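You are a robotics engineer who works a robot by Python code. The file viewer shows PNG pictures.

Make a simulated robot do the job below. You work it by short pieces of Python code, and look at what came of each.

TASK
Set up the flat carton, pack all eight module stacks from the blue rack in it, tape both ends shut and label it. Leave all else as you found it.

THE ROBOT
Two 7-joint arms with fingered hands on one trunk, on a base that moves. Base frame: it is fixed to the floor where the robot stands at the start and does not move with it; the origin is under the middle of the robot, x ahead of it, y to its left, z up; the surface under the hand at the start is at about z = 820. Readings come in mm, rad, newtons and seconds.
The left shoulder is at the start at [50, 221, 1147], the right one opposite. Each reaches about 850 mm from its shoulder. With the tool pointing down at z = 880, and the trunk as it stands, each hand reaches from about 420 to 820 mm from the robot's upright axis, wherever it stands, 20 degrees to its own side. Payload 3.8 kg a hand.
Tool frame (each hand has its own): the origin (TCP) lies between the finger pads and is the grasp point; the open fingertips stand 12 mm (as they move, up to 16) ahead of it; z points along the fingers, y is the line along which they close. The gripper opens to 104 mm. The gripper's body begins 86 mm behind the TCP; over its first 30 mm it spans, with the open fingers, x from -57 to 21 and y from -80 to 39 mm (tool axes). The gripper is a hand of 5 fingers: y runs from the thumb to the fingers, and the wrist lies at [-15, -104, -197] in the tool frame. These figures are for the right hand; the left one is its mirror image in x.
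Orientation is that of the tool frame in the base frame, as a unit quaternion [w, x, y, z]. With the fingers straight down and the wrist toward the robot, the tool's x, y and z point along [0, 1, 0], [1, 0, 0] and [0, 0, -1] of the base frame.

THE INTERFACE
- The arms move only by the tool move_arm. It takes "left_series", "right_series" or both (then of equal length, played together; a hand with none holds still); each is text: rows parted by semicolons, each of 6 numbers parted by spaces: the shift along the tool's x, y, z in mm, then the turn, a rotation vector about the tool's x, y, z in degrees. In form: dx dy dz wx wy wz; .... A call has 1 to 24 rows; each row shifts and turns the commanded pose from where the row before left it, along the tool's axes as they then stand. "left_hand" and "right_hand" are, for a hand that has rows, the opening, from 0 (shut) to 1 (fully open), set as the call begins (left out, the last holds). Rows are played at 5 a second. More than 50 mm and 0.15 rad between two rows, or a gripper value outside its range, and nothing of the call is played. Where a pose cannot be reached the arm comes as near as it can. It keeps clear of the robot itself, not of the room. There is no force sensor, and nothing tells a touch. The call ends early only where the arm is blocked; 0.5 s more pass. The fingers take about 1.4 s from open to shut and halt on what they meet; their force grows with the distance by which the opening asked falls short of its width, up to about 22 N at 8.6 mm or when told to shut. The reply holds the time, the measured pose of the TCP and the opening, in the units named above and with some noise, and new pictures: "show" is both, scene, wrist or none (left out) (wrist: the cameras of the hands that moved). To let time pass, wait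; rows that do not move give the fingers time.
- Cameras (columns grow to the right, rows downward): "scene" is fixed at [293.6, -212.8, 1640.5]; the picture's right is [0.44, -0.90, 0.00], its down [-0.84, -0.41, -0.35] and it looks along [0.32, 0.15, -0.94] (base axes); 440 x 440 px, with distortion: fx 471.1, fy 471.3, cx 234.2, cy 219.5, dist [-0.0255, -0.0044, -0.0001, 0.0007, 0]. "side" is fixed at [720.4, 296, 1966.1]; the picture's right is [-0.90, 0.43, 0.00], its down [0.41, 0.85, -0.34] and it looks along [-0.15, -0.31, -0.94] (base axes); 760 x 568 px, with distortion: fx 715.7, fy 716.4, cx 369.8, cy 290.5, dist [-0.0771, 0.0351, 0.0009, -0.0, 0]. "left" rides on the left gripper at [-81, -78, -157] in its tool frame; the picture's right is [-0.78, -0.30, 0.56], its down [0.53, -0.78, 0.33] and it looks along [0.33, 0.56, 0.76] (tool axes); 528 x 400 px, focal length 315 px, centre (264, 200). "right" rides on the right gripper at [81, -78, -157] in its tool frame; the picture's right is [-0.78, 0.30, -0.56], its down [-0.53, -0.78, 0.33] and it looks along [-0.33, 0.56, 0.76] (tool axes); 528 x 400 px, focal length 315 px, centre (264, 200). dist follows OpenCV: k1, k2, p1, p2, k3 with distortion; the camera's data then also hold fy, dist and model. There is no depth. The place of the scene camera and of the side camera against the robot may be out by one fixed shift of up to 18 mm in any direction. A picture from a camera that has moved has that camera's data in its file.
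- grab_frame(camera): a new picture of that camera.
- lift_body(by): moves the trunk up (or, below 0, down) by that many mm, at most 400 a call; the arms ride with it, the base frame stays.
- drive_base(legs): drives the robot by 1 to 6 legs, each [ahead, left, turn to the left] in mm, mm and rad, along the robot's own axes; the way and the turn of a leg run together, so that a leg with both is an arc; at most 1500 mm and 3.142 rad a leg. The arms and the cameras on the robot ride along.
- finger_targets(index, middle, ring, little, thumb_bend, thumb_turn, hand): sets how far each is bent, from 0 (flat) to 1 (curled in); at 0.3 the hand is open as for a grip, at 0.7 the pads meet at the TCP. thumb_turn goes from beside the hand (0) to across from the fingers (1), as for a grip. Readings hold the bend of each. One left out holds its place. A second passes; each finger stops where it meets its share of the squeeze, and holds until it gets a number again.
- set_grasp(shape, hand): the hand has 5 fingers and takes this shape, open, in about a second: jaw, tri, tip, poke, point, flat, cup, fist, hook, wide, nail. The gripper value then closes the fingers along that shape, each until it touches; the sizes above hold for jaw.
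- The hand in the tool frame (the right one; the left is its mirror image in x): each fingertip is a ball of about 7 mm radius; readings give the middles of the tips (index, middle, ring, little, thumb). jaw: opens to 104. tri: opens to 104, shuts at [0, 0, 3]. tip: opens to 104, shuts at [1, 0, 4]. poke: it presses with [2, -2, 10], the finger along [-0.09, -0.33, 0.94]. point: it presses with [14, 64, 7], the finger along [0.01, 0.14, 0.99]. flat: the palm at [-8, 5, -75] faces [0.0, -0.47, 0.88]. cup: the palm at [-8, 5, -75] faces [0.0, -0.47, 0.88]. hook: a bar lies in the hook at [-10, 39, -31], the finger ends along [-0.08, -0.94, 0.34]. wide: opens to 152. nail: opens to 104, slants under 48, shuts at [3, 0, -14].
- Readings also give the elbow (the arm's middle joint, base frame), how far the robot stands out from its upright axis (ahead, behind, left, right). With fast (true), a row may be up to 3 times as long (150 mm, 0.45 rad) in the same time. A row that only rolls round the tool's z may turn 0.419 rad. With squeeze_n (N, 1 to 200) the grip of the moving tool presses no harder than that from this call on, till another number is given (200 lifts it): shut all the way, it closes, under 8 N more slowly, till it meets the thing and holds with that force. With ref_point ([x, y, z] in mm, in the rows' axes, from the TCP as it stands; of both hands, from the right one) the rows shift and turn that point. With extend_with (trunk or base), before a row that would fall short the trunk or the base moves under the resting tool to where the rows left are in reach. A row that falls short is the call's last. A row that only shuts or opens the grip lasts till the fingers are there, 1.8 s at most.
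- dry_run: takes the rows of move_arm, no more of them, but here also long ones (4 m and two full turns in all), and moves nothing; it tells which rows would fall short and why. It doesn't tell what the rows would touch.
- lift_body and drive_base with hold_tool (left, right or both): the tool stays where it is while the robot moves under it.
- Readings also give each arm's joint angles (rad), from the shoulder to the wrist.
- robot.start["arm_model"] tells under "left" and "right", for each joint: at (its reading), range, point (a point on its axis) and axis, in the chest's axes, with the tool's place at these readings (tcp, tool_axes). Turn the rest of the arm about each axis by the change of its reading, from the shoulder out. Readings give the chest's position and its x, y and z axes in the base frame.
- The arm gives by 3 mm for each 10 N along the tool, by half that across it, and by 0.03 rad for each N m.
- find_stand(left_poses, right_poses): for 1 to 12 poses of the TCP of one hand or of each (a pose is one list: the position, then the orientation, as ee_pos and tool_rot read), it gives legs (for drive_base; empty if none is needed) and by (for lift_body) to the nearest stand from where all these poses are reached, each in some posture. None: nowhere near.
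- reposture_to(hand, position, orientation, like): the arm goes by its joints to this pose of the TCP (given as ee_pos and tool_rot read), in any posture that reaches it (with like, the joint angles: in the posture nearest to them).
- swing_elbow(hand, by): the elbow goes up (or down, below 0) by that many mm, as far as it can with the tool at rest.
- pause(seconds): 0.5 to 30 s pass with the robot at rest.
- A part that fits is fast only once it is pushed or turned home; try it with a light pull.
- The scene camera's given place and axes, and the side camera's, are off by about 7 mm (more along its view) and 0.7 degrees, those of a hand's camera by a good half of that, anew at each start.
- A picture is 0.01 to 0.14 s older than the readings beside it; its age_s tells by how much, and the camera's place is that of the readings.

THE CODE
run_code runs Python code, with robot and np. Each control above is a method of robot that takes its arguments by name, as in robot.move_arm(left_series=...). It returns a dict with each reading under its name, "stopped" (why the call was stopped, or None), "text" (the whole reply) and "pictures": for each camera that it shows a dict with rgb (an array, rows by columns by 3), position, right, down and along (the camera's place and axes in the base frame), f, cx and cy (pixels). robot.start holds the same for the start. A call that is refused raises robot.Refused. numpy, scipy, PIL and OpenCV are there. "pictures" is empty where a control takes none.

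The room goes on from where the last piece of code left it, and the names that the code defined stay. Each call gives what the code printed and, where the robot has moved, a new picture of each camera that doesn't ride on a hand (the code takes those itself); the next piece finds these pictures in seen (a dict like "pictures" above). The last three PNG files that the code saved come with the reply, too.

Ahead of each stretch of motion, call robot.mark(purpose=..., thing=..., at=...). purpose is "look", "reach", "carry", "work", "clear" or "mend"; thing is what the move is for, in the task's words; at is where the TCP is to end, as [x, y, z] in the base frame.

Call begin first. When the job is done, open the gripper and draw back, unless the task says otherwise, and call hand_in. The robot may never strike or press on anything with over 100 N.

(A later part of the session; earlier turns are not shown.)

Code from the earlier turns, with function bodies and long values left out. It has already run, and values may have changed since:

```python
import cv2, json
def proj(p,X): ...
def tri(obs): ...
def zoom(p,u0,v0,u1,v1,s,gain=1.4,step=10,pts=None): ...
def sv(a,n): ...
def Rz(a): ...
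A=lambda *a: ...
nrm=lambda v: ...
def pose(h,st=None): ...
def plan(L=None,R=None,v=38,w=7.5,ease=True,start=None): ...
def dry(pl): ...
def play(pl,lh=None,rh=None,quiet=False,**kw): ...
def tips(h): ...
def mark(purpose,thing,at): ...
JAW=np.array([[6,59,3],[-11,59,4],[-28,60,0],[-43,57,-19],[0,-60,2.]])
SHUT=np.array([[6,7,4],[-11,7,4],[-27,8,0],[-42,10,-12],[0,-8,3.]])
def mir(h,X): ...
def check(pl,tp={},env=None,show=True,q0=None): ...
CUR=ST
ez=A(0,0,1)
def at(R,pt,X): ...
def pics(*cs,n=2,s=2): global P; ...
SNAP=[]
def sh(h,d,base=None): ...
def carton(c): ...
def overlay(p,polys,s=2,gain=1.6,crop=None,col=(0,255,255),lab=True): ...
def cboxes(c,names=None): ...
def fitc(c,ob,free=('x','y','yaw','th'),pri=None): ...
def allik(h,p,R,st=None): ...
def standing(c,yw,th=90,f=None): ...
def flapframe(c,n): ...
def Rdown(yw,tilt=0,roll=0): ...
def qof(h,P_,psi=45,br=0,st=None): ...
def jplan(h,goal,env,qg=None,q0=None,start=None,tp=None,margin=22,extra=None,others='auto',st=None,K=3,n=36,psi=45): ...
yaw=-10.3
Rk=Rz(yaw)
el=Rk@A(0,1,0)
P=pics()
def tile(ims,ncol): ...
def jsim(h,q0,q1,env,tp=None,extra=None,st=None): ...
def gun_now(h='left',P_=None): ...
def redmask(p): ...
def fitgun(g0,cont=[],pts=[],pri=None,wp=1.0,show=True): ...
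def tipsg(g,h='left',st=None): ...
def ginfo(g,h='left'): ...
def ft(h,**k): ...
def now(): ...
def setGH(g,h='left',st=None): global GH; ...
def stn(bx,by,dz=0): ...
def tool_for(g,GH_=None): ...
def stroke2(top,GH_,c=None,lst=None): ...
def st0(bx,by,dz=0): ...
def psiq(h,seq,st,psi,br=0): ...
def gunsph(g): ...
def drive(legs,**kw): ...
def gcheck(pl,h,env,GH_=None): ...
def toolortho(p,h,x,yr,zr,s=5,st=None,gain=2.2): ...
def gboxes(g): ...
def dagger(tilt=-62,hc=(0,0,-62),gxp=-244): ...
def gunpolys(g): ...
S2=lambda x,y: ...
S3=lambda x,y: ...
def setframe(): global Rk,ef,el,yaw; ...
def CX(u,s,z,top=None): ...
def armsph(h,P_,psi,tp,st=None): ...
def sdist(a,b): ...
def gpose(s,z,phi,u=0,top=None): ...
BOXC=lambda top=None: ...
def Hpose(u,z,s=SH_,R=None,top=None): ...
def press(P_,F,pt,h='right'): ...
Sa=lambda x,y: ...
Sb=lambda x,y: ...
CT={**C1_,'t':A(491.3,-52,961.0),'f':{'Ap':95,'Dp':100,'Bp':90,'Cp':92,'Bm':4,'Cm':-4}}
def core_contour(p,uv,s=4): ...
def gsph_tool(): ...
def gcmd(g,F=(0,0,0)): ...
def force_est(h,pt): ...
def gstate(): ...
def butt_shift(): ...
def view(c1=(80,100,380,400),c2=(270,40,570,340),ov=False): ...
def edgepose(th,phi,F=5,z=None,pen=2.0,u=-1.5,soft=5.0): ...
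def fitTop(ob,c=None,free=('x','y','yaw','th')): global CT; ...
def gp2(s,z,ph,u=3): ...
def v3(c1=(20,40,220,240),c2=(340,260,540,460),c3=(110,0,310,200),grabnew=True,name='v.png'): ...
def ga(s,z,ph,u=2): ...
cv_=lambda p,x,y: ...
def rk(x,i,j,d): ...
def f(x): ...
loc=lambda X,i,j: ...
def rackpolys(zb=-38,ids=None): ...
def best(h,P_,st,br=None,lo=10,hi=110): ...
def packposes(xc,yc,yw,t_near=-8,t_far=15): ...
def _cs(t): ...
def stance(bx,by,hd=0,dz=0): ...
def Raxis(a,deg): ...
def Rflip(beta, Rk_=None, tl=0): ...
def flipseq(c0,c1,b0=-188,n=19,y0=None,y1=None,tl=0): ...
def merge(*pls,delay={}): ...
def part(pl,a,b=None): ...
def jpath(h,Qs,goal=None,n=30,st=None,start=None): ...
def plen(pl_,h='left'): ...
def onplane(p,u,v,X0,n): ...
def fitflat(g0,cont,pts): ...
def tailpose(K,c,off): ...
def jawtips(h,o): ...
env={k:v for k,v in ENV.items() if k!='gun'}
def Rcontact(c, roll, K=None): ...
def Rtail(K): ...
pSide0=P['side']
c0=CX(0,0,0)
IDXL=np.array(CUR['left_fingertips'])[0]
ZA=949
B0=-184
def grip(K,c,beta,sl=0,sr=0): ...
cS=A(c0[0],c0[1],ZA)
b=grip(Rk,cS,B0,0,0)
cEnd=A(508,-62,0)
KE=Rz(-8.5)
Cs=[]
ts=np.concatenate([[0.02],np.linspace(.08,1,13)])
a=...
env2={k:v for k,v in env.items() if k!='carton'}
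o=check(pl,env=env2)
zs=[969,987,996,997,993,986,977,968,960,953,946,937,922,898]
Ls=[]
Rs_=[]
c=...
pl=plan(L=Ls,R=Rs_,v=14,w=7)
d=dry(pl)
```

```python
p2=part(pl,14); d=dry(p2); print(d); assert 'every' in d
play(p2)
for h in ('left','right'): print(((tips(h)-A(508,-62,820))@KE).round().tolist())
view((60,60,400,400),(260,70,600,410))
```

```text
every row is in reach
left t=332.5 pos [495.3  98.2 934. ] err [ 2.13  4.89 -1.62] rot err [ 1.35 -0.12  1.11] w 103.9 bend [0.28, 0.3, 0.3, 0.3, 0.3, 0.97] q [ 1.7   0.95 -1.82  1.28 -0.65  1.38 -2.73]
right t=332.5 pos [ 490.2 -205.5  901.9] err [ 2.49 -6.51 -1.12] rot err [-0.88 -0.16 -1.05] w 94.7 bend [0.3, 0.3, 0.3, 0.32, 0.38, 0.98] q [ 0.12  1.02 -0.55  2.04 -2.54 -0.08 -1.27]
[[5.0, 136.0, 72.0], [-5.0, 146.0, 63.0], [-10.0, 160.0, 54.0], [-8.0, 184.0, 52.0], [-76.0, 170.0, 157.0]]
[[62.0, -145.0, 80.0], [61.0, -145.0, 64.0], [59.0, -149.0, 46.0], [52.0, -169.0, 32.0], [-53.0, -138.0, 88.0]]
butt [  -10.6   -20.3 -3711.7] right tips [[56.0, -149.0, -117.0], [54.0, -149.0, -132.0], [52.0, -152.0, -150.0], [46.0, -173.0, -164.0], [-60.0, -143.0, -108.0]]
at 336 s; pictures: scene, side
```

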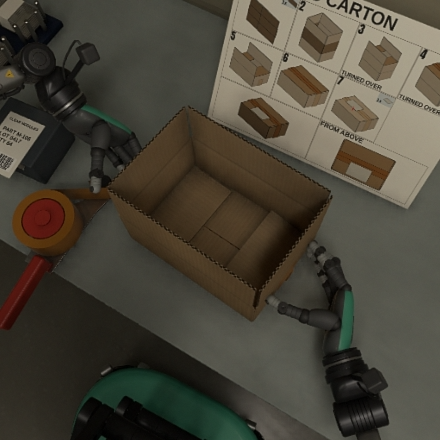

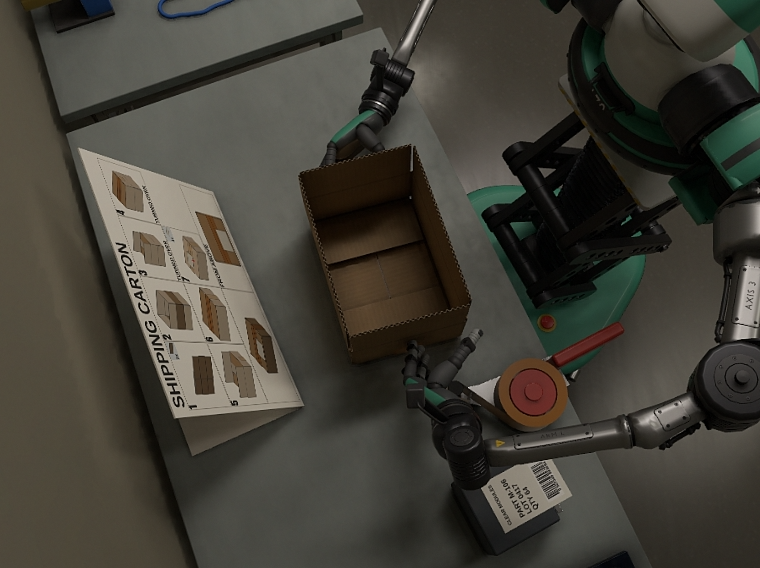

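```python
CTold=CT; CU=standing((508,-62,820+53+10),-8.5,87.5,{'Am':90,'Dm':90,'Bm':90,'Cm':90})
S_,D_=P['scene'],P['side']
CU=fitc(CU,[(S_,'Bp',2,108,189),(S_,'Cp',3,186,107),(S_,'Cp',2,331,194),(S_,'Bp',3,259,293),(D_,'Cp',2,299.5,174),(D_,'Bp',3,412,146),(D_,'Bp',2,470,305),(D_,'Cp',3,350,336),(S_,'B',0,253,319)],free=('x','y','z','yaw','pitch','th'))
sv(tile([overlay(S_,carton(CU),4,1.8,(90,90,350,350)),overlay(D_,carton(CU),4,1.8,(260,120,520,380))],2),'v.png')
print({k:v[:,2].round().tolist() for k,v in carton(CU).items() if k in 'BC'})
```

```text
fit rms 2.74 t [515.76 -65.08 871.25] th 88.4 {'x': 7.8, 'y': -3.1, 'z': -11.8, 'yaw': -0.0, 'pitch': 1.6, 'th': 0.9}
{'C': [817.0, 818.0, 920.0, 919.0], 'B': [823.0, 822.0, 924.0, 925.0]}
at 336 s; pictures: none, as the robot has not moved
```

View /workdir/runs/start0/v.png

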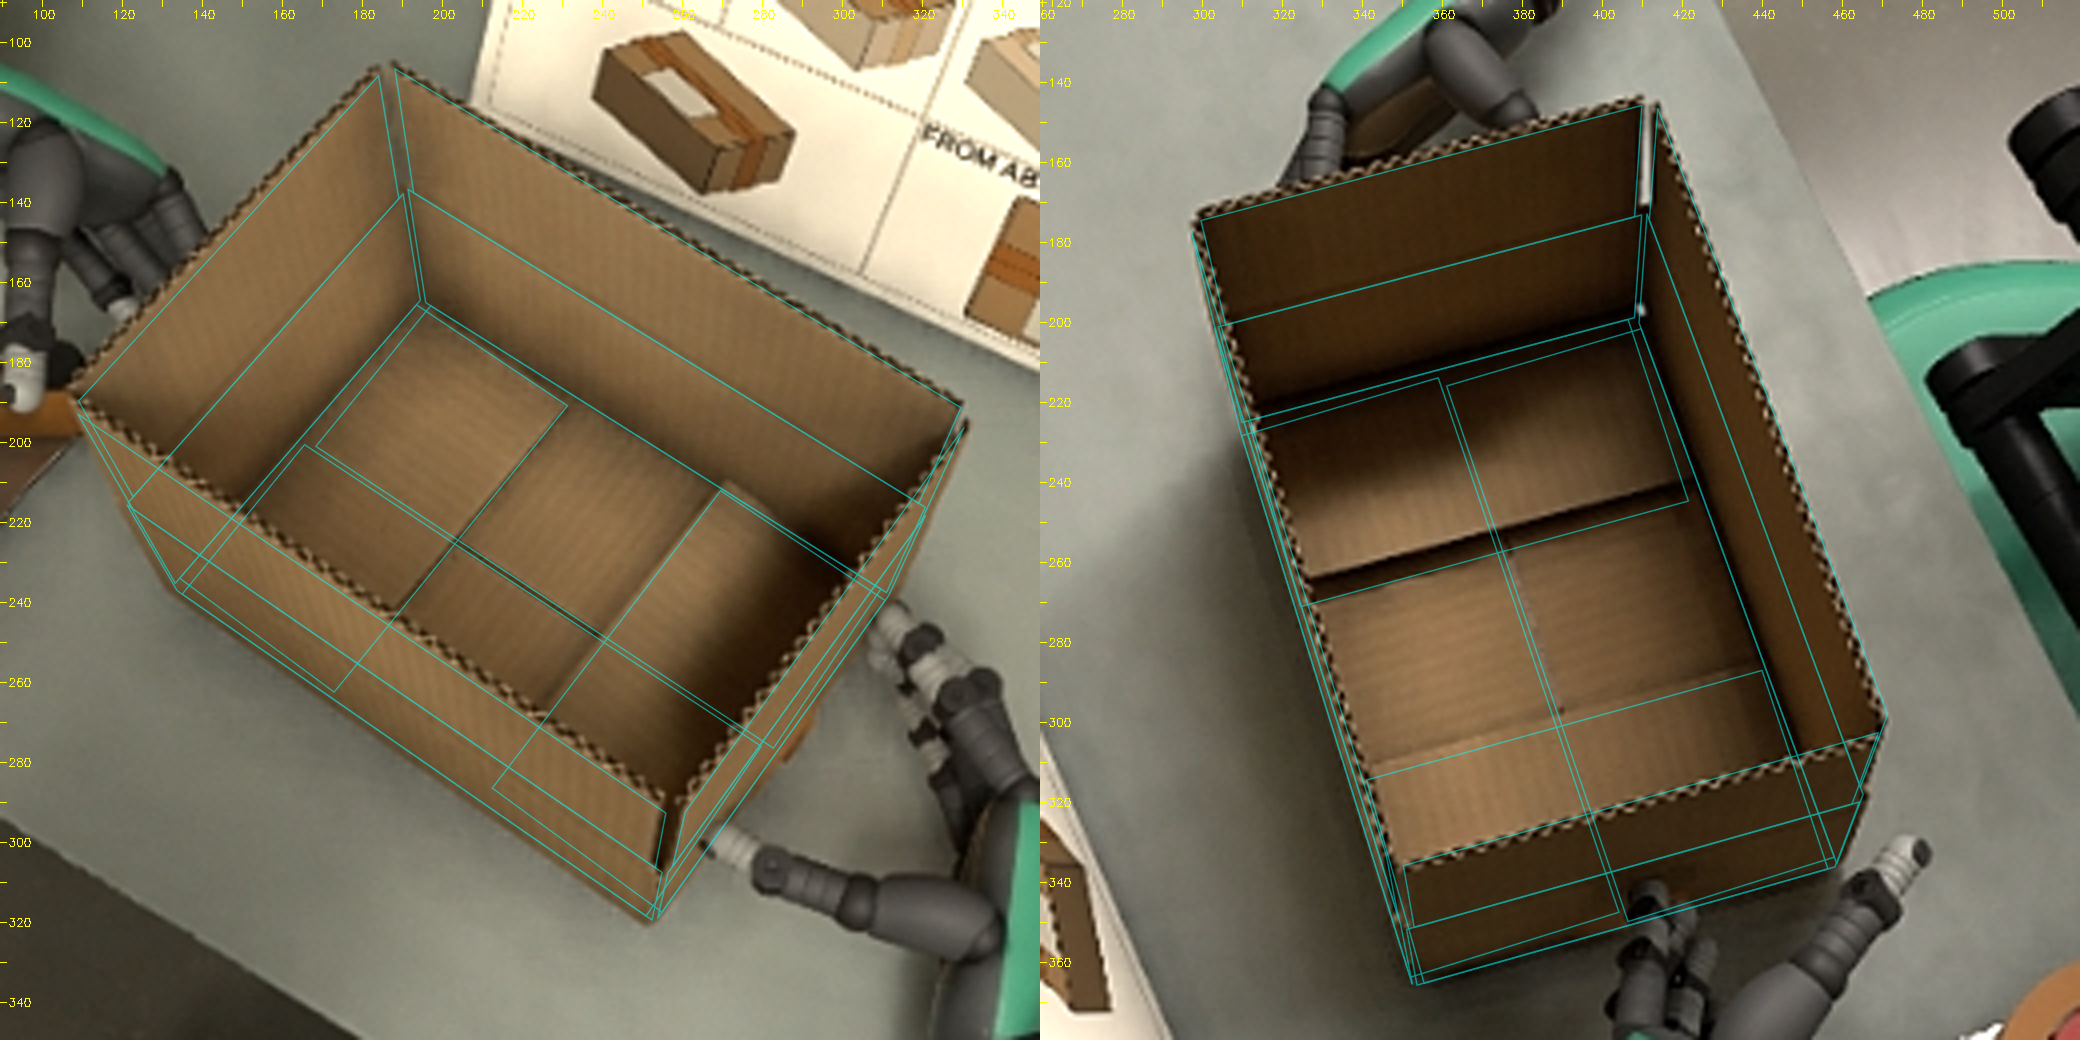

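```python
def g2(z,sl,sr,b=B0+176): return grip(KE,A(508,-62,z),b,sl,sr)
W=[g2(889,7,2,B0+177),g2(886,-1,-2,B0+177),g2(895,-22,-24,B0+175)]
pl=plan(L=[w[0] for w in W],R=[w[1] for w in W],v=[5,6,14]); check(pl,env=env2)
mark('carry','carton',W[1][1][0]); play(pl)
pics(); D_=P['side']
sv(tile([zoom(pSide0,550,0,760,330,4,3),zoom(D_,470,30,680,360,4,3)],2),'v.png')
```

```text
left 6 rows, ik err 0.2 q [ 1.63  0.95 -1.74  1.19 -0.67  1.46 -2.79] {'table': (35, 'tip', 3), 'gfront': (14, 'tip', 4)}
right 6 rows, ik err 0.2 q [ 0.12  1.12 -0.57  2.03 -2.54 -0.17 -1.18] {'table': (11, 'finger', 2)}
hand-hand 255 at row 0
left t=337.5 pos [497.2 121.7 933. ] err [-0.4  -1.28  0.38] rot err [ 0.12  0.11 -0.03] w 103.1 bend [0.32, 0.3, 0.3, 0.3, 0.3, 0.97] q [ 1.68  0.95 -1.8   1.2  -0.64  1.45 -2.8 ]
right t=337.5 pos [ 484.2 -225.6  899.1] err [ 0.4   0.11 -0.92] rot err [-0.27  0.05 -0.17] w 103.9 bend [0.3, 0.3, 0.3, 0.32, 0.33, 0.97] q [ 0.12  1.13 -0.57  2.04 -2.45 -0.16 -1.27]
at 338 s; pictures: scene, side, v.png
```

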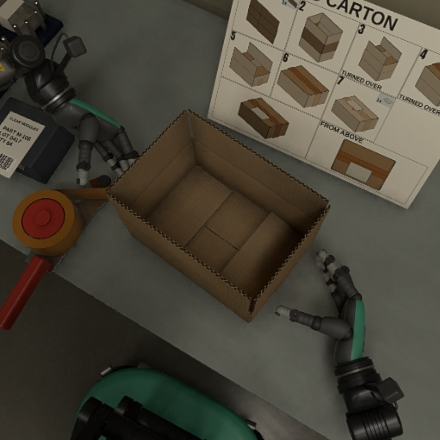

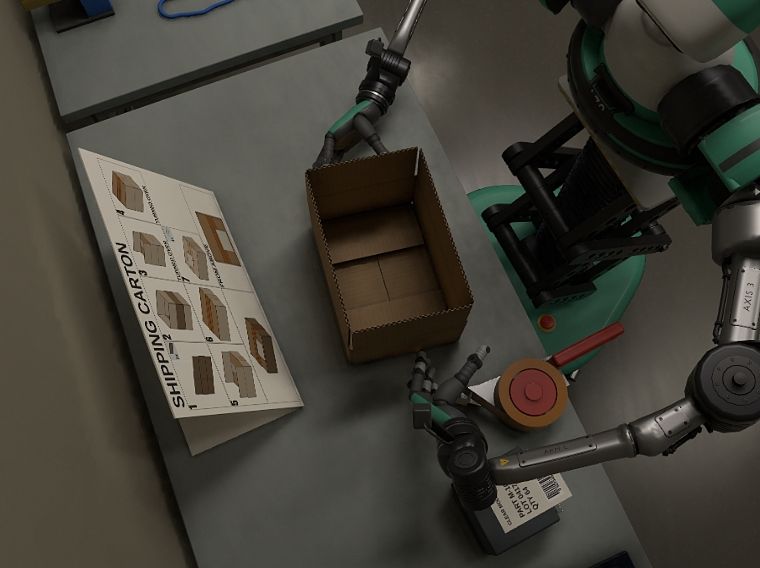

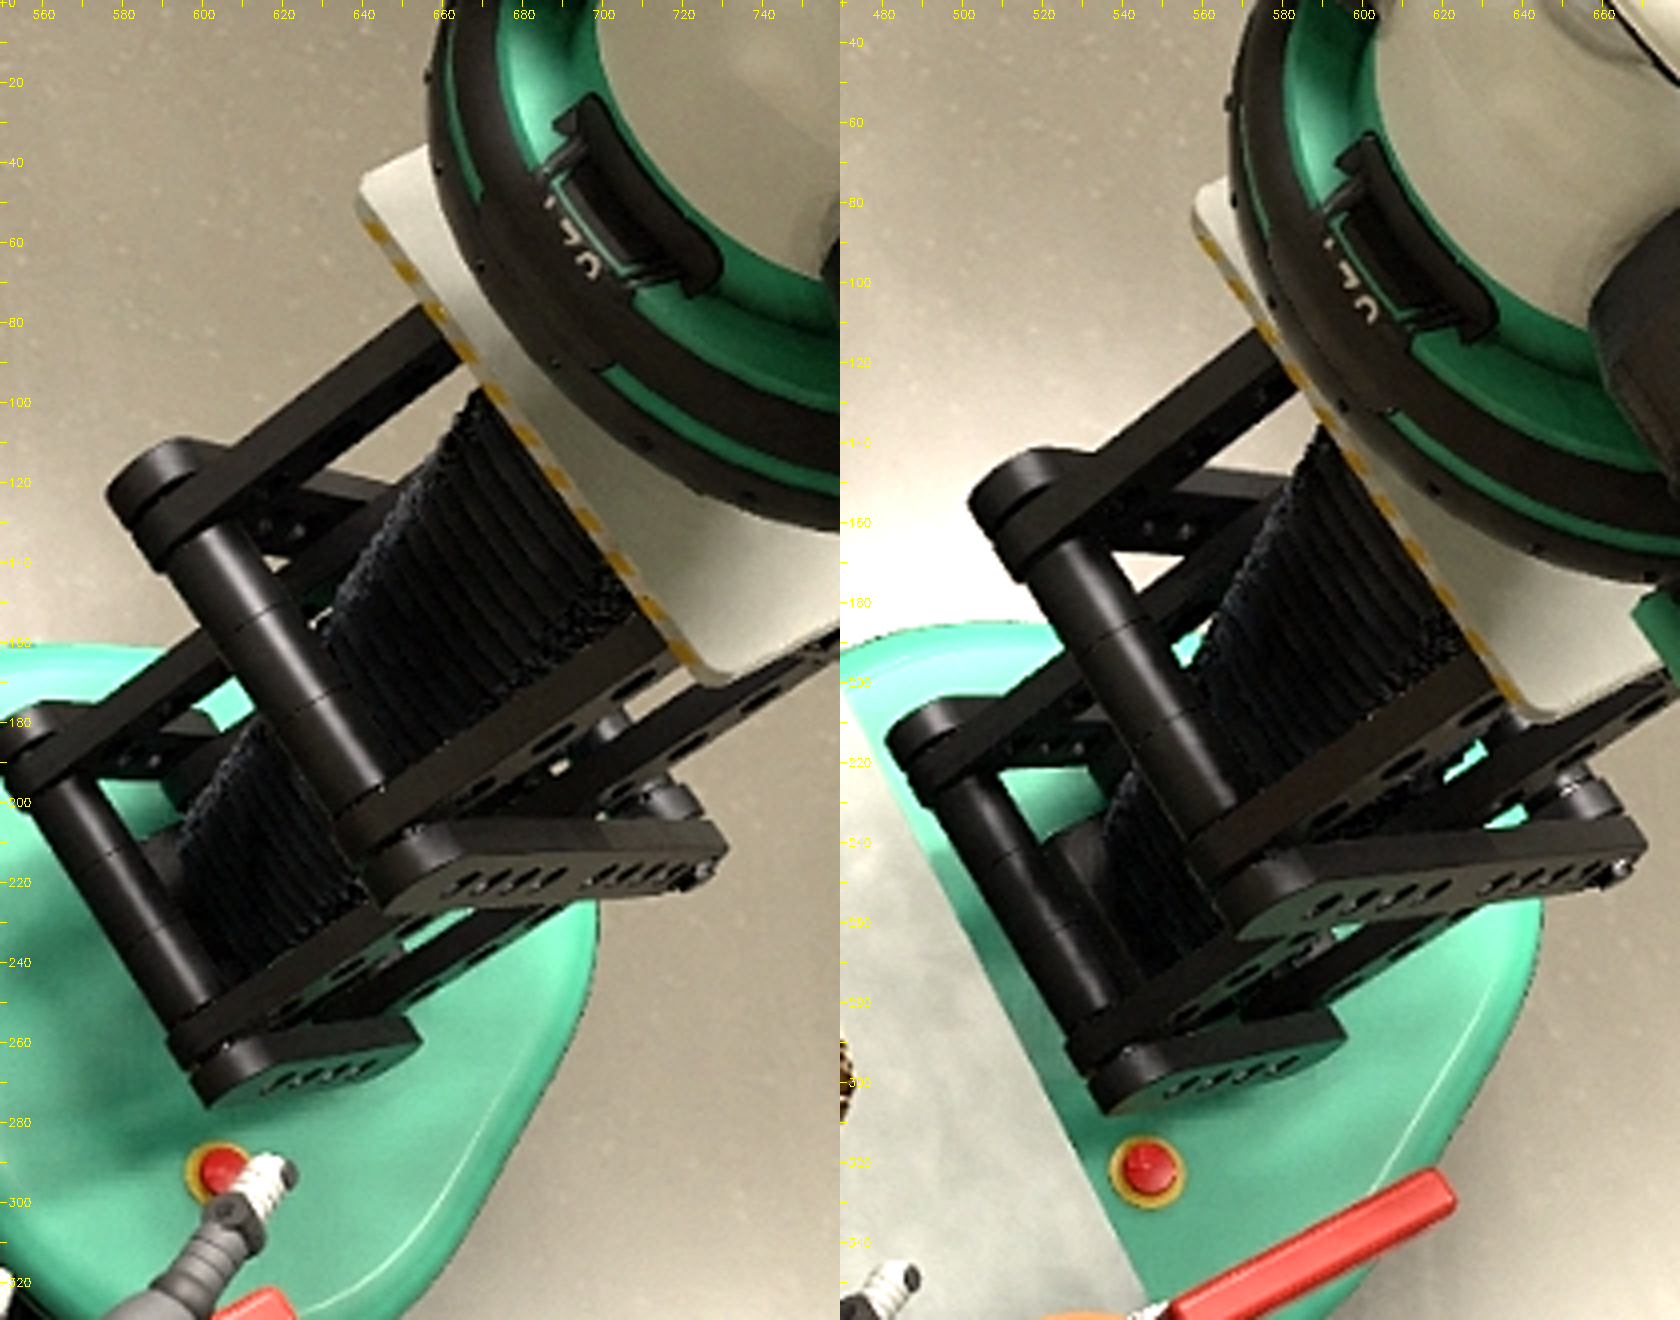

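View /workdir/runs/start0/v.png

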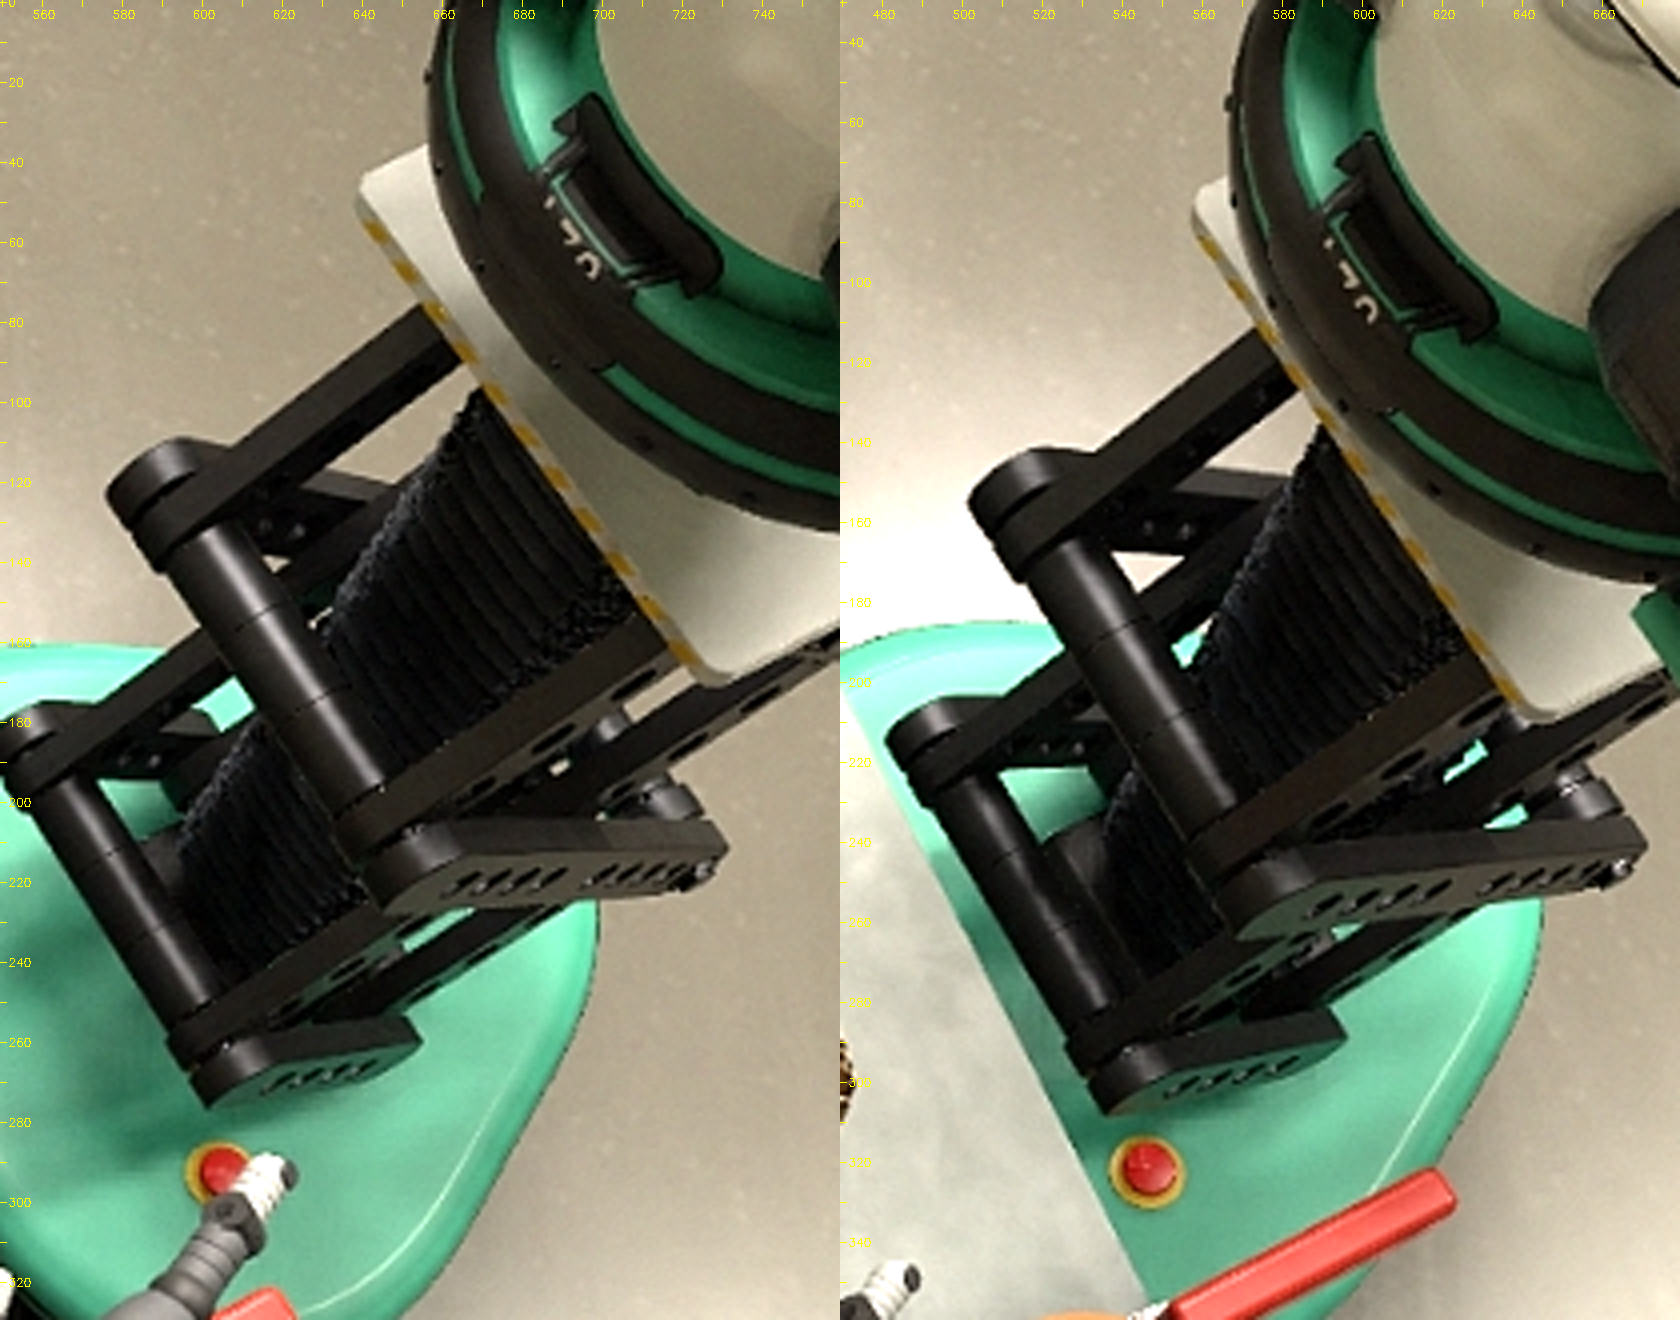

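```python
p0=dict(pSide0); p0['position']=p0['position']+A(174.3,0,0)
def uvL(x,y): return (550+x/4-.5,y/4-.5)
def uvR(x,y): return (470+(x-840)/4-.5,30+y/4-.5)
for n,a,b in [('knee left low',(388,912),(1250,938)),('knee right',(107,497),(968,503)),('plate left corner',(715,685),(1540,720)),('plate right corner',(358,190),(1193,208)),('lower knee left',(212,1107),(1110,1114)),('rear knee',(728,852),(1647,845))]:
    X,e=tri([(p0,*uvL(*a)),(D_,*uvR(*b))]); print(n,(X-A(10.4,-103.1,0)).round(),np.round(e,1))
S_=P['scene']
CU=standing((508,-62,820+53),-8.5,88,{'Am':90,'Dm':90,'Bm':90,'Cm':90})
sv(tile([zoom(S_,90,90,350,350,4,1.8),zoom(D_,260,120,520,380,4,1.8)],2),'v.png')
sv(tile([zoom(P['left'],0,0,528,400,2,1.8),zoom(P['right'],0,0,528,400,2,1.8)],2),'w.png')
```

```text
knee left low [138. 127. 693.] [0.7 0.7]
knee right [ 158. -123.  724.] [0.9 0.9]
plate left corner [ 70. 143. 899.] [0.7 0.7]
plate right corner [  77. -132.  910.] [0.6 0.6]
lower knee left [155. 131. 449.] [0.1 0.1]
rear knee [-209.  130.  457.] [1.2 1.2]
at 338 s; pictures: none, as the robot has not moved
```

```python
st_,Ps=[x for x in SNAP if abs(x[0]['time_s']-322.1)<.6][0]
def handprof(p,st,h,x=0,rng=(-170,110,-260,30),s=4):
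    P_,R=pose(h,st); ys=np.arange(rng[0],rng[1],1/s); zs=np.arange(rng[2],rng[3],1/s); Y,Z=np.meshgrid(ys,zs)
    X=np.stack([np.full(Y.size,x),Y.ravel(),Z.ravel()],1)@R.T+P_; uv=proj(p,X).reshape(*Y.shape,2).astype(np.float32)
    a=np.clip(cv2.remap(p['rgb'].astype(np.float32),uv[...,0],uv[...,1],cv2.INTER_CUBIC)*2.2,0,255).astype(np.uint8)
    for y in range(rng[0]//20*20+20,rng[1],20): cv2.line(a,(int((y-rng[0])*s),0),(int((y-rng[0])*s),a.shape[0]),(0,255,255) if y==0 else (90,140,140),1); cv2.putText(a,str(y),(int((y-rng[0])*s)+2,12),0,.4,(255,255,0),1)
    for z in range(rng[2]//20*20+20,rng[3],20): cv2.line(a,(0,int((z-rng[2])*s)),(a.shape[1],int((z-rng[2])*s)),(0,255,255) if z==0 else (90,140,140),1); cv2.putText(a,str(z),(2,int((z-rng[2])*s)-2),0,.4,(255,255,0),1)
    print('view dir in tool',(R.T@nrm(P_-p['position'])).round(2)); return a
sv(tile([handprof(Ps['side'],st_,'right'),handprof(Ps['scene'],st_,'right')],2),'v.png')
```

```text
view dir in tool [ 0.87  0.02 -0.49]
view dir in tool [ 0.91 -0.41  0.  ]
at 338 s; pictures: none, as the robot has not moved
```

View /workdir/runs/start0/v.png

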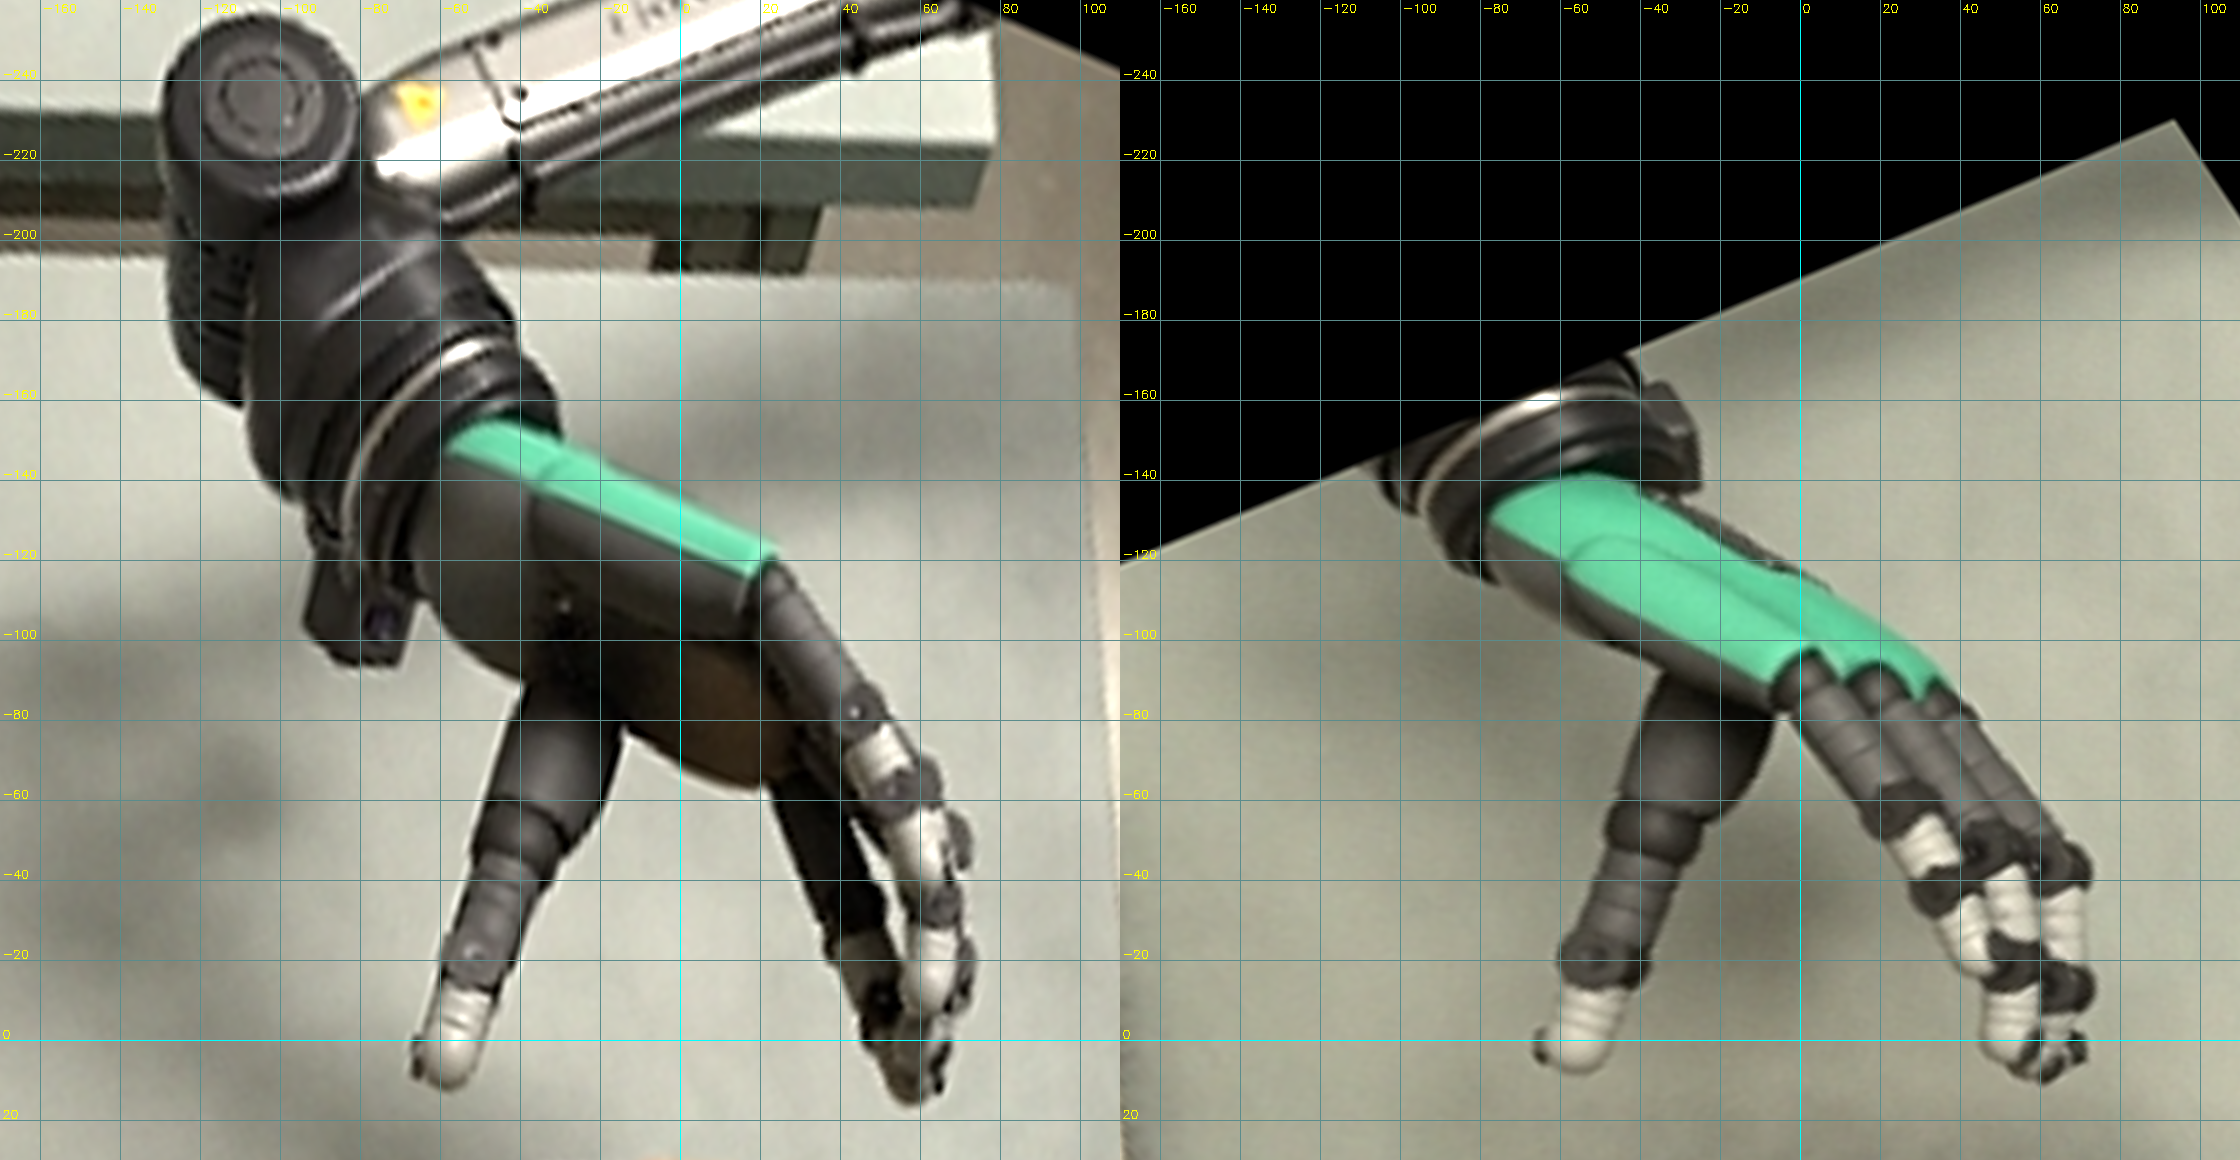

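```python
L_=P['left']
sv(tile([zoom(S_,90,90,350,350,4,1.8),zoom(D_,260,120,520,380,4,1.8)],2),'v.png')
sv(tile([zoom(P['left'],0,0,528,400,2,1.8),zoom(P['right'],0,0,528,400,2,1.8)],2),'w.png')
```

```text
at 338 s; pictures: none, as the robot has not moved
```

View /workdir/runs/start0/v.png

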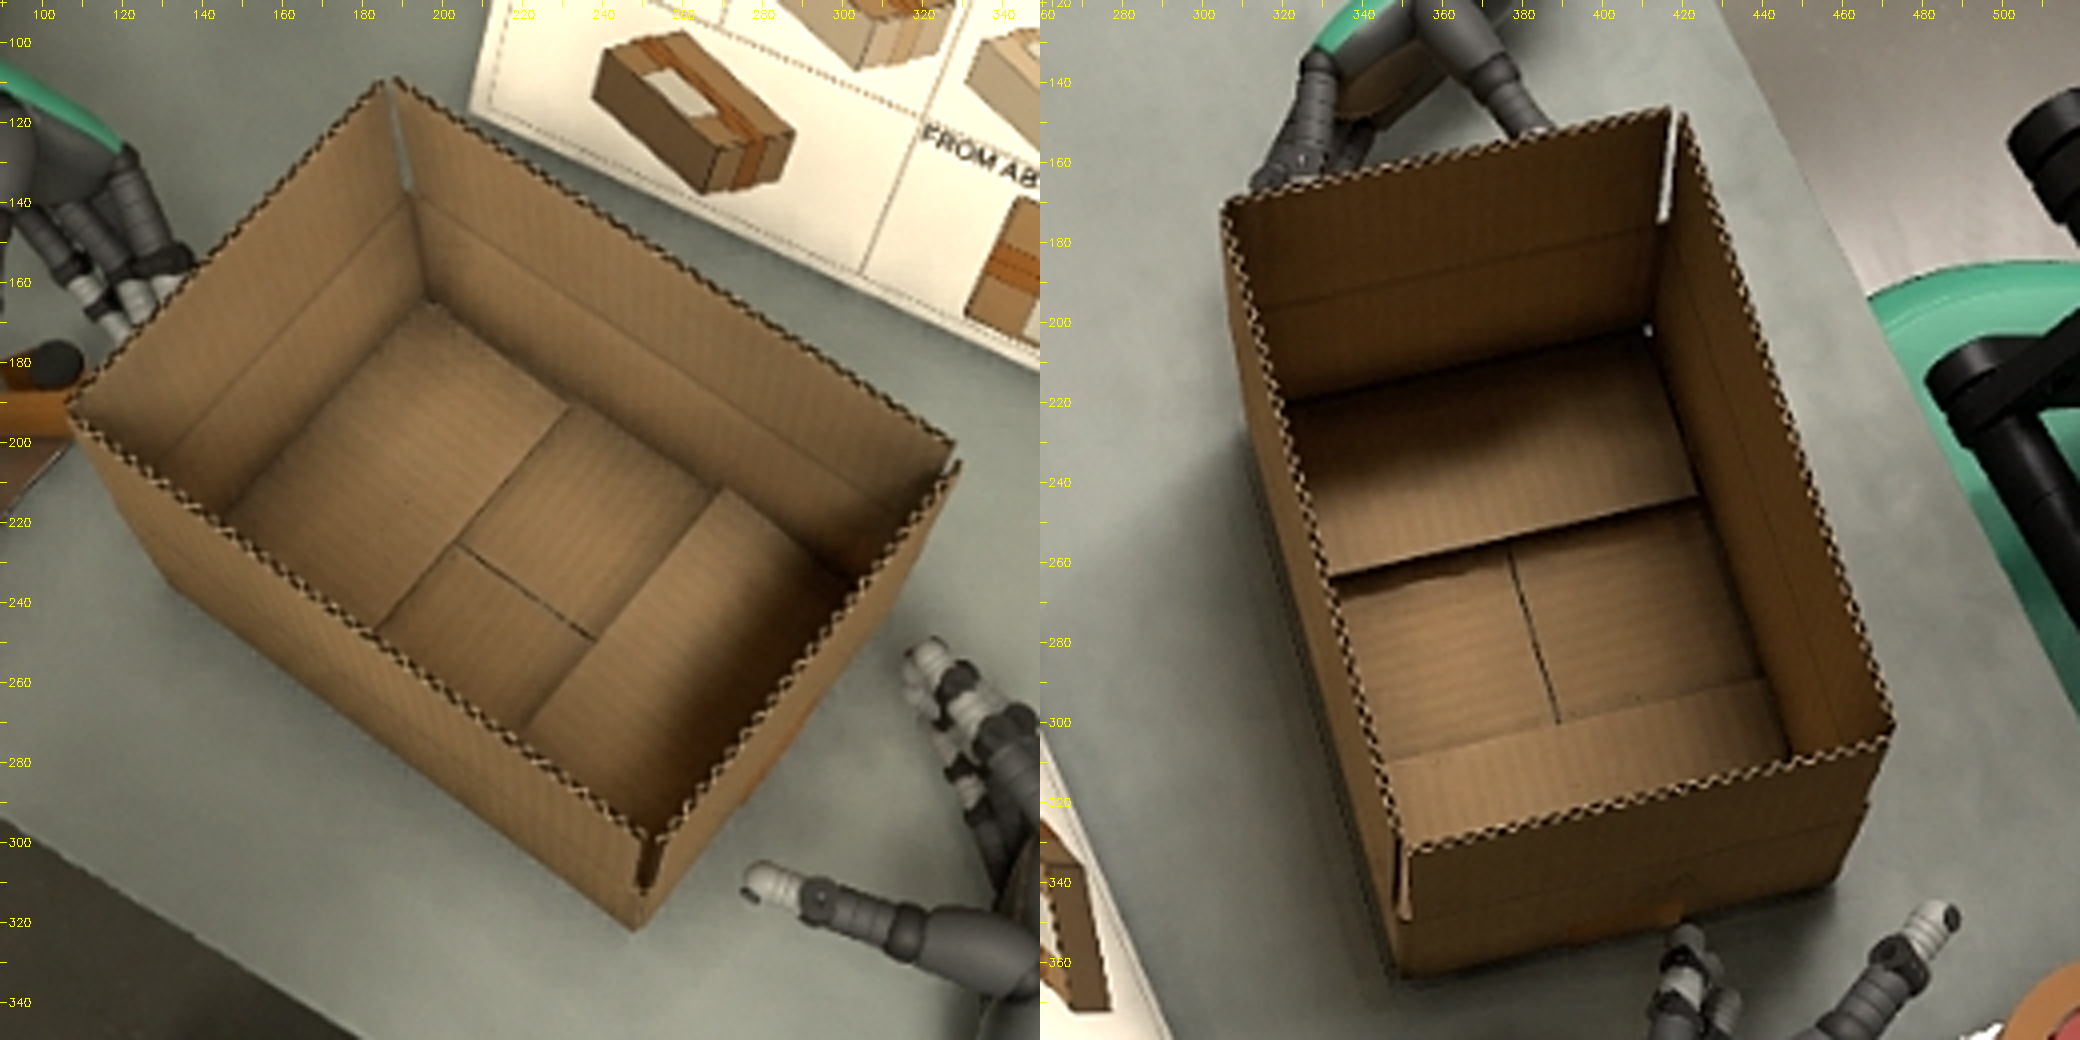

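View /workdir/runs/start0/w.png

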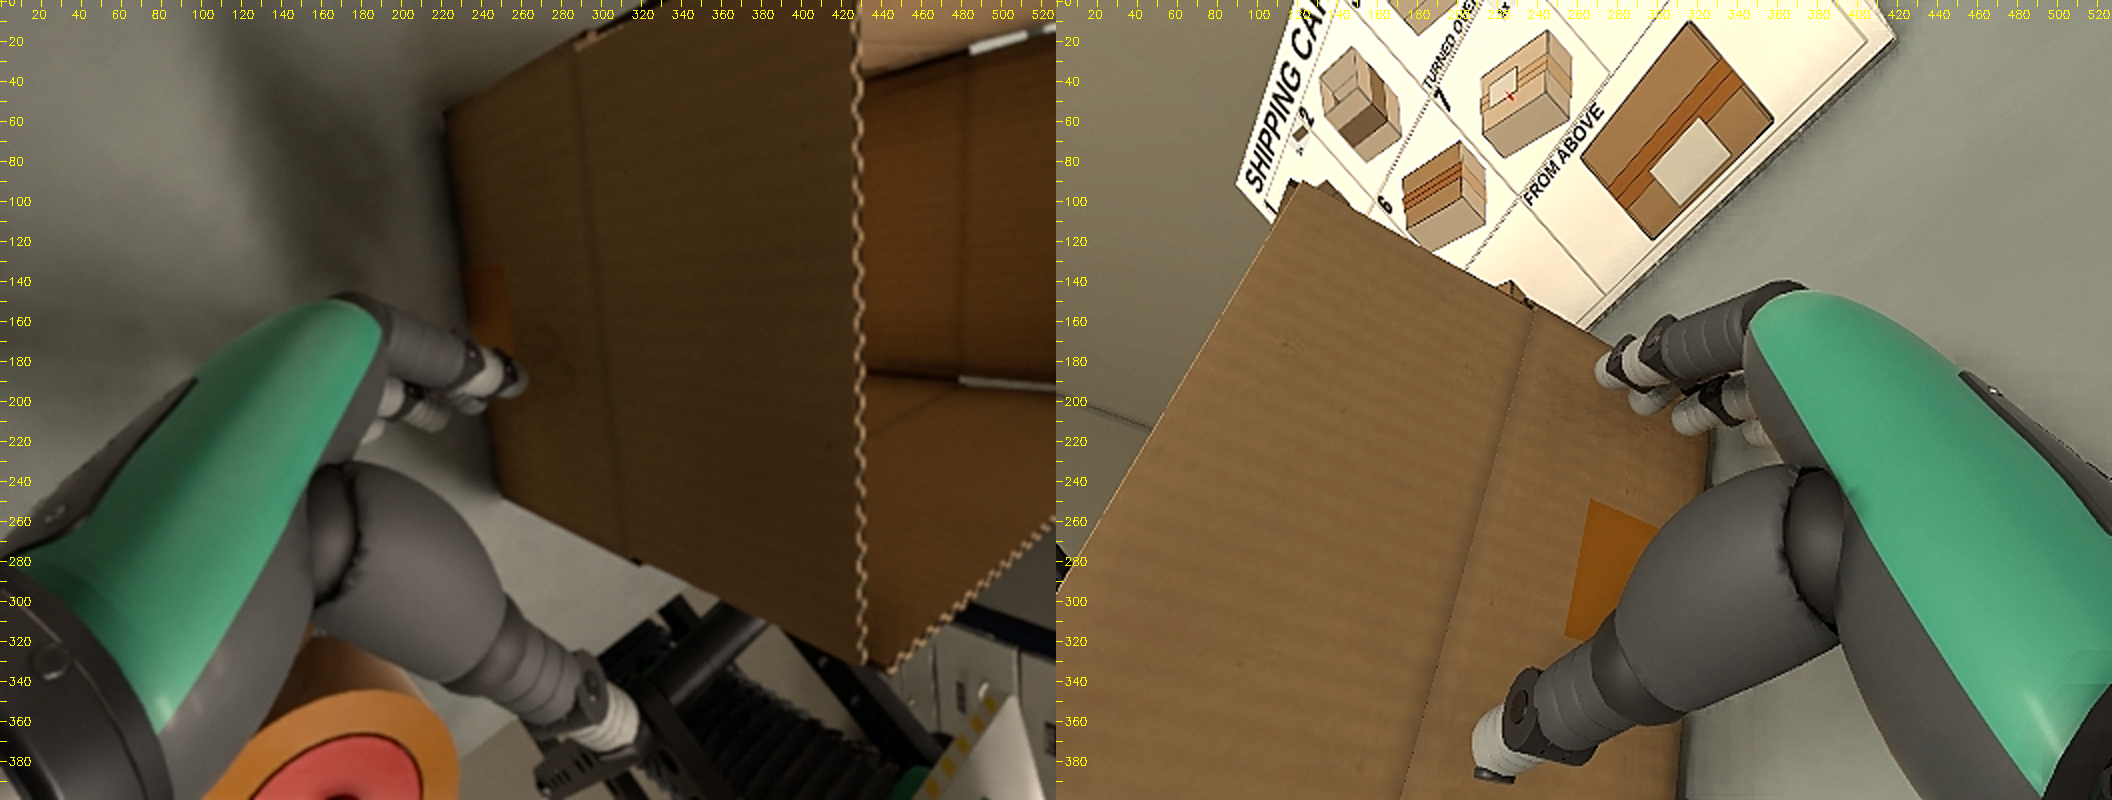

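```python
CU=standing((508,-62,820+53),-8.5,88,{'Am':90,'Dm':90,'Bm':90,'Cm':90})
h5=lambda u,v:(u-.5,v-.5)
CU=fitc(CU,[(S_,'C',3,*h5(192,139.3)),(S_,'B',3,*h5(252,312)),(S_,'Cp',3,*h5(188.7,109.5)),(S_,'Cp',2,*h5(328.7,200)),(S_,'Bp',2,*h5(107,193)),(S_,'Bp',3,*h5(251.3,299.5)),(D_,'B',3,*h5(415.5,175.5)),(D_,'C',3,*h5(351.3,348.7)),(D_,'Cp',2,*h5(305.5,172)),(D_,'Cp',3,*h5(350,331.3)),(D_,'Bp',3,*h5(420.5,148.3)),(D_,'Bp',2,*h5(473.3,300.5))],free=('x','y','z','yaw','th','Bp','Cp'))
CT=CU; CT['t'][2]=873; TOP=926.; setframe()
print({n:flapframe(CT,n)[0].round() for n in ('Ap','Bp','Cp','Dp')})
def bundle(h,R,n,f,r=70,s=0,gap=0,tp=None):
    """hand pose with its tips touching the inner face of flap n folded to f (deg, negative = outward)"""
    tp=mir(h,SHUT) if tp is None else tp; mid,e,up,nin=flapframe(CT,n); a=np.radians(f); d=up*np.cos(a)+nin*np.sin(a); o=-up*np.sin(a)+nin*np.cos(a)
    T=tp[[0,1,2,4]]@R.T; cen=T.mean(0); k=(T@o).min()
    return (mid+e*(s-cen@e)+d*(r-cen@d)+o*(9+gap-k),R)
RLs=Rdown(yaw-55,0); RRs=Rdown(yaw+55,0)
NL='Ap' if flapframe(CT,'Ap')[0][1]>0 else 'Dp'; NR='Dp' if NL=='Ap' else 'Ap'; print(NL,NR)
def up_(P_,z): return (P_[0]+A(0,0,z),P_[1])
for h,R,n in (('left',RLs,NL),('right',RRs,NR),('left',RLs,'Cp'),('right',RRs,'Bp')):
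    print(h,n,[(f,bundle(h,R,n,f)[0].round().tolist(),psiq(h,[bundle(h,R,n,f)],CUR,60,0 if h=='left' else 1)[0]) for f in (0,-78)])
```

```text
fit rms 0.86 t [512.27 -64.61 869.75] th 88.1 {'x': 4.3, 'y': -2.6, 'z': -3.2, 'yaw': -1.5, 'th': 0.1, 'Bp': 1.0, 'Cp': 1.0}
yaw -10.0 [512.27 -64.61 873.  ] {'Am': 90, 'Dm': 90, 'Bm': 90, 'Cm': 90, 'Bp': np.float64(0.9778605743269212), 'Cp': np.float64(1.0116169545885705)} 88.1
{'Ap': array([535.,  65., 921.]), 'Bp': array([423., -46., 924.]), 'Cp': array([601., -83., 924.]), 'Dp': array([ 489., -194.,  921.])}
Ap Dp
left Ap [(0, [523.0, 48.0, 994.0], (0.61, [1.5, -1.4, -0.4])), (-78, [540.0, 129.0, 948.0], (0.68, [1.6, -1.3, -0.6]))]
right Dp [(0, [484.0, -175.0, 994.0], (0.12, [-2.0, 1.5, -2.9])), (-78, [467.0, -255.0, 948.0], (-0.05, [-1.9, 1.3, -3.0]))]
left Cp [(0, [566.0, -79.0, 997.0], (0.58, [1.3, -1.4, -0.2])), (-78, [658.0, -95.0, 952.0], (0.54, [1.3, -1.3, -0.6]))]
right Bp [(0, [437.0, -46.0, 997.0], (0.3, [-2.3, 1.7, -2.7])), (-78, [350.0, -31.0, 953.0], (0.19, [-2.5, 1.8, -2.5]))]
at 338 s; pictures: none, as the robot has not moved
```

```python
RRs=Rdown(yaw+32,0); RLs=Rdown(yaw-55,0)
envc_=lambda c:{**env2,**cboxes(c,['A','B','C','D','Ap','Bp','Cp','Dp'])}
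E_=envc_(CT)
LP=up_(bundle('left',RLs,'Ap',0,gap=14),62); RP=up_(bundle('right',RRs,'Dp',0,gap=14),62)
L1=sh('left',el*15+ez*135)
Q,M,El=allik('left',*L1); qa=Q[np.abs(Q[:,1]-np.array(CUR['left_joint angles'])).sum(1).argmin(),1]
qb,_=qof('left',LP,70,0); print(qa,qb)
jsim('left',qa,qb,E_,mir('left',SHUT))
qr,_=qof('right',RP,55,1); r1=sh('right',-el*12+ez*25)
wr=jplan('right',RP,E_,qg=qr,start=r1,tp=JAW,margin=22,others=None)
pl=merge(plan(L=[L1],v=22),plan(R=[r1]+wr,v=30,w=7.5)); o=check(pl,tp={'right':JAW},env=E_); print(dry(pl)); print(np.array(o['right'])[::3].round(2))
```

```text
[ 1.94  0.98 -1.81  1.19 -0.58  1.65 -2.64] [ 1.5   0.91 -1.    1.77  1.71 -1.37 -0.29]
path [[500.0, 138.0, 1068.0], [586.0, 46.0, 1175.0], [670.0, 48.0, 1276.0], [738.0, 96.0, 1283.0], [749.0, 111.0, 1198.0], [671.0, 72.0, 1099.0], [520.0, 34.0, 1056.0]]
clear [ 70.  70. 107. 134. 165. 192. 186. 162. 131. 111.  88.  45.  40.]
jplan right len 232 mm 107 deg clear short by 0 min 19 qg [ 1.36  0.6  -0.87  2.06 -2.13  1.71 -2.37]
left 16 rows, ik err 0.1 q [ 2.03  0.96 -1.94  1.19 -0.52  1.63 -2.68] {'gfront': (16, 'tip', 0), 'A': (23, 'tip', 0), 'Ap': (25, 'tip', 1)}
right 16 rows, ik err 0.2 q [ 1.76  0.77 -1.29  2.06 -1.91  1.43 -2.23] {'table': (34, 'finger', 0), 'C': (42, 'tip', 0), 'Cp': (30, 'tip', 10), 'D': (28, 'tip', 0), 'Dp': (29, 'ttip', 0), 'B': (43, 'ttip', 0), 'Bp': (42, 'ttip', 15)}
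hand-hand 223 at row 15
every row is in reach
[[ 0.09  1.18 -0.52  2.08 -2.44 -0.17 -1.23]
 [ 0.49  1.4  -0.71  2.19 -2.42  0.09 -1.21]
 [ 1.23  1.4  -1.19  2.22 -2.11  0.45 -1.62]
 [ 1.44  1.24 -1.16  2.2  -1.98  0.86 -1.92]
 [ 1.61  1.   -1.19  2.14 -1.94  1.21 -2.12]
 [ 1.76  0.77 -1.29  2.06 -1.91  1.43 -2.23]]
at 338 s; pictures: scene, side
```

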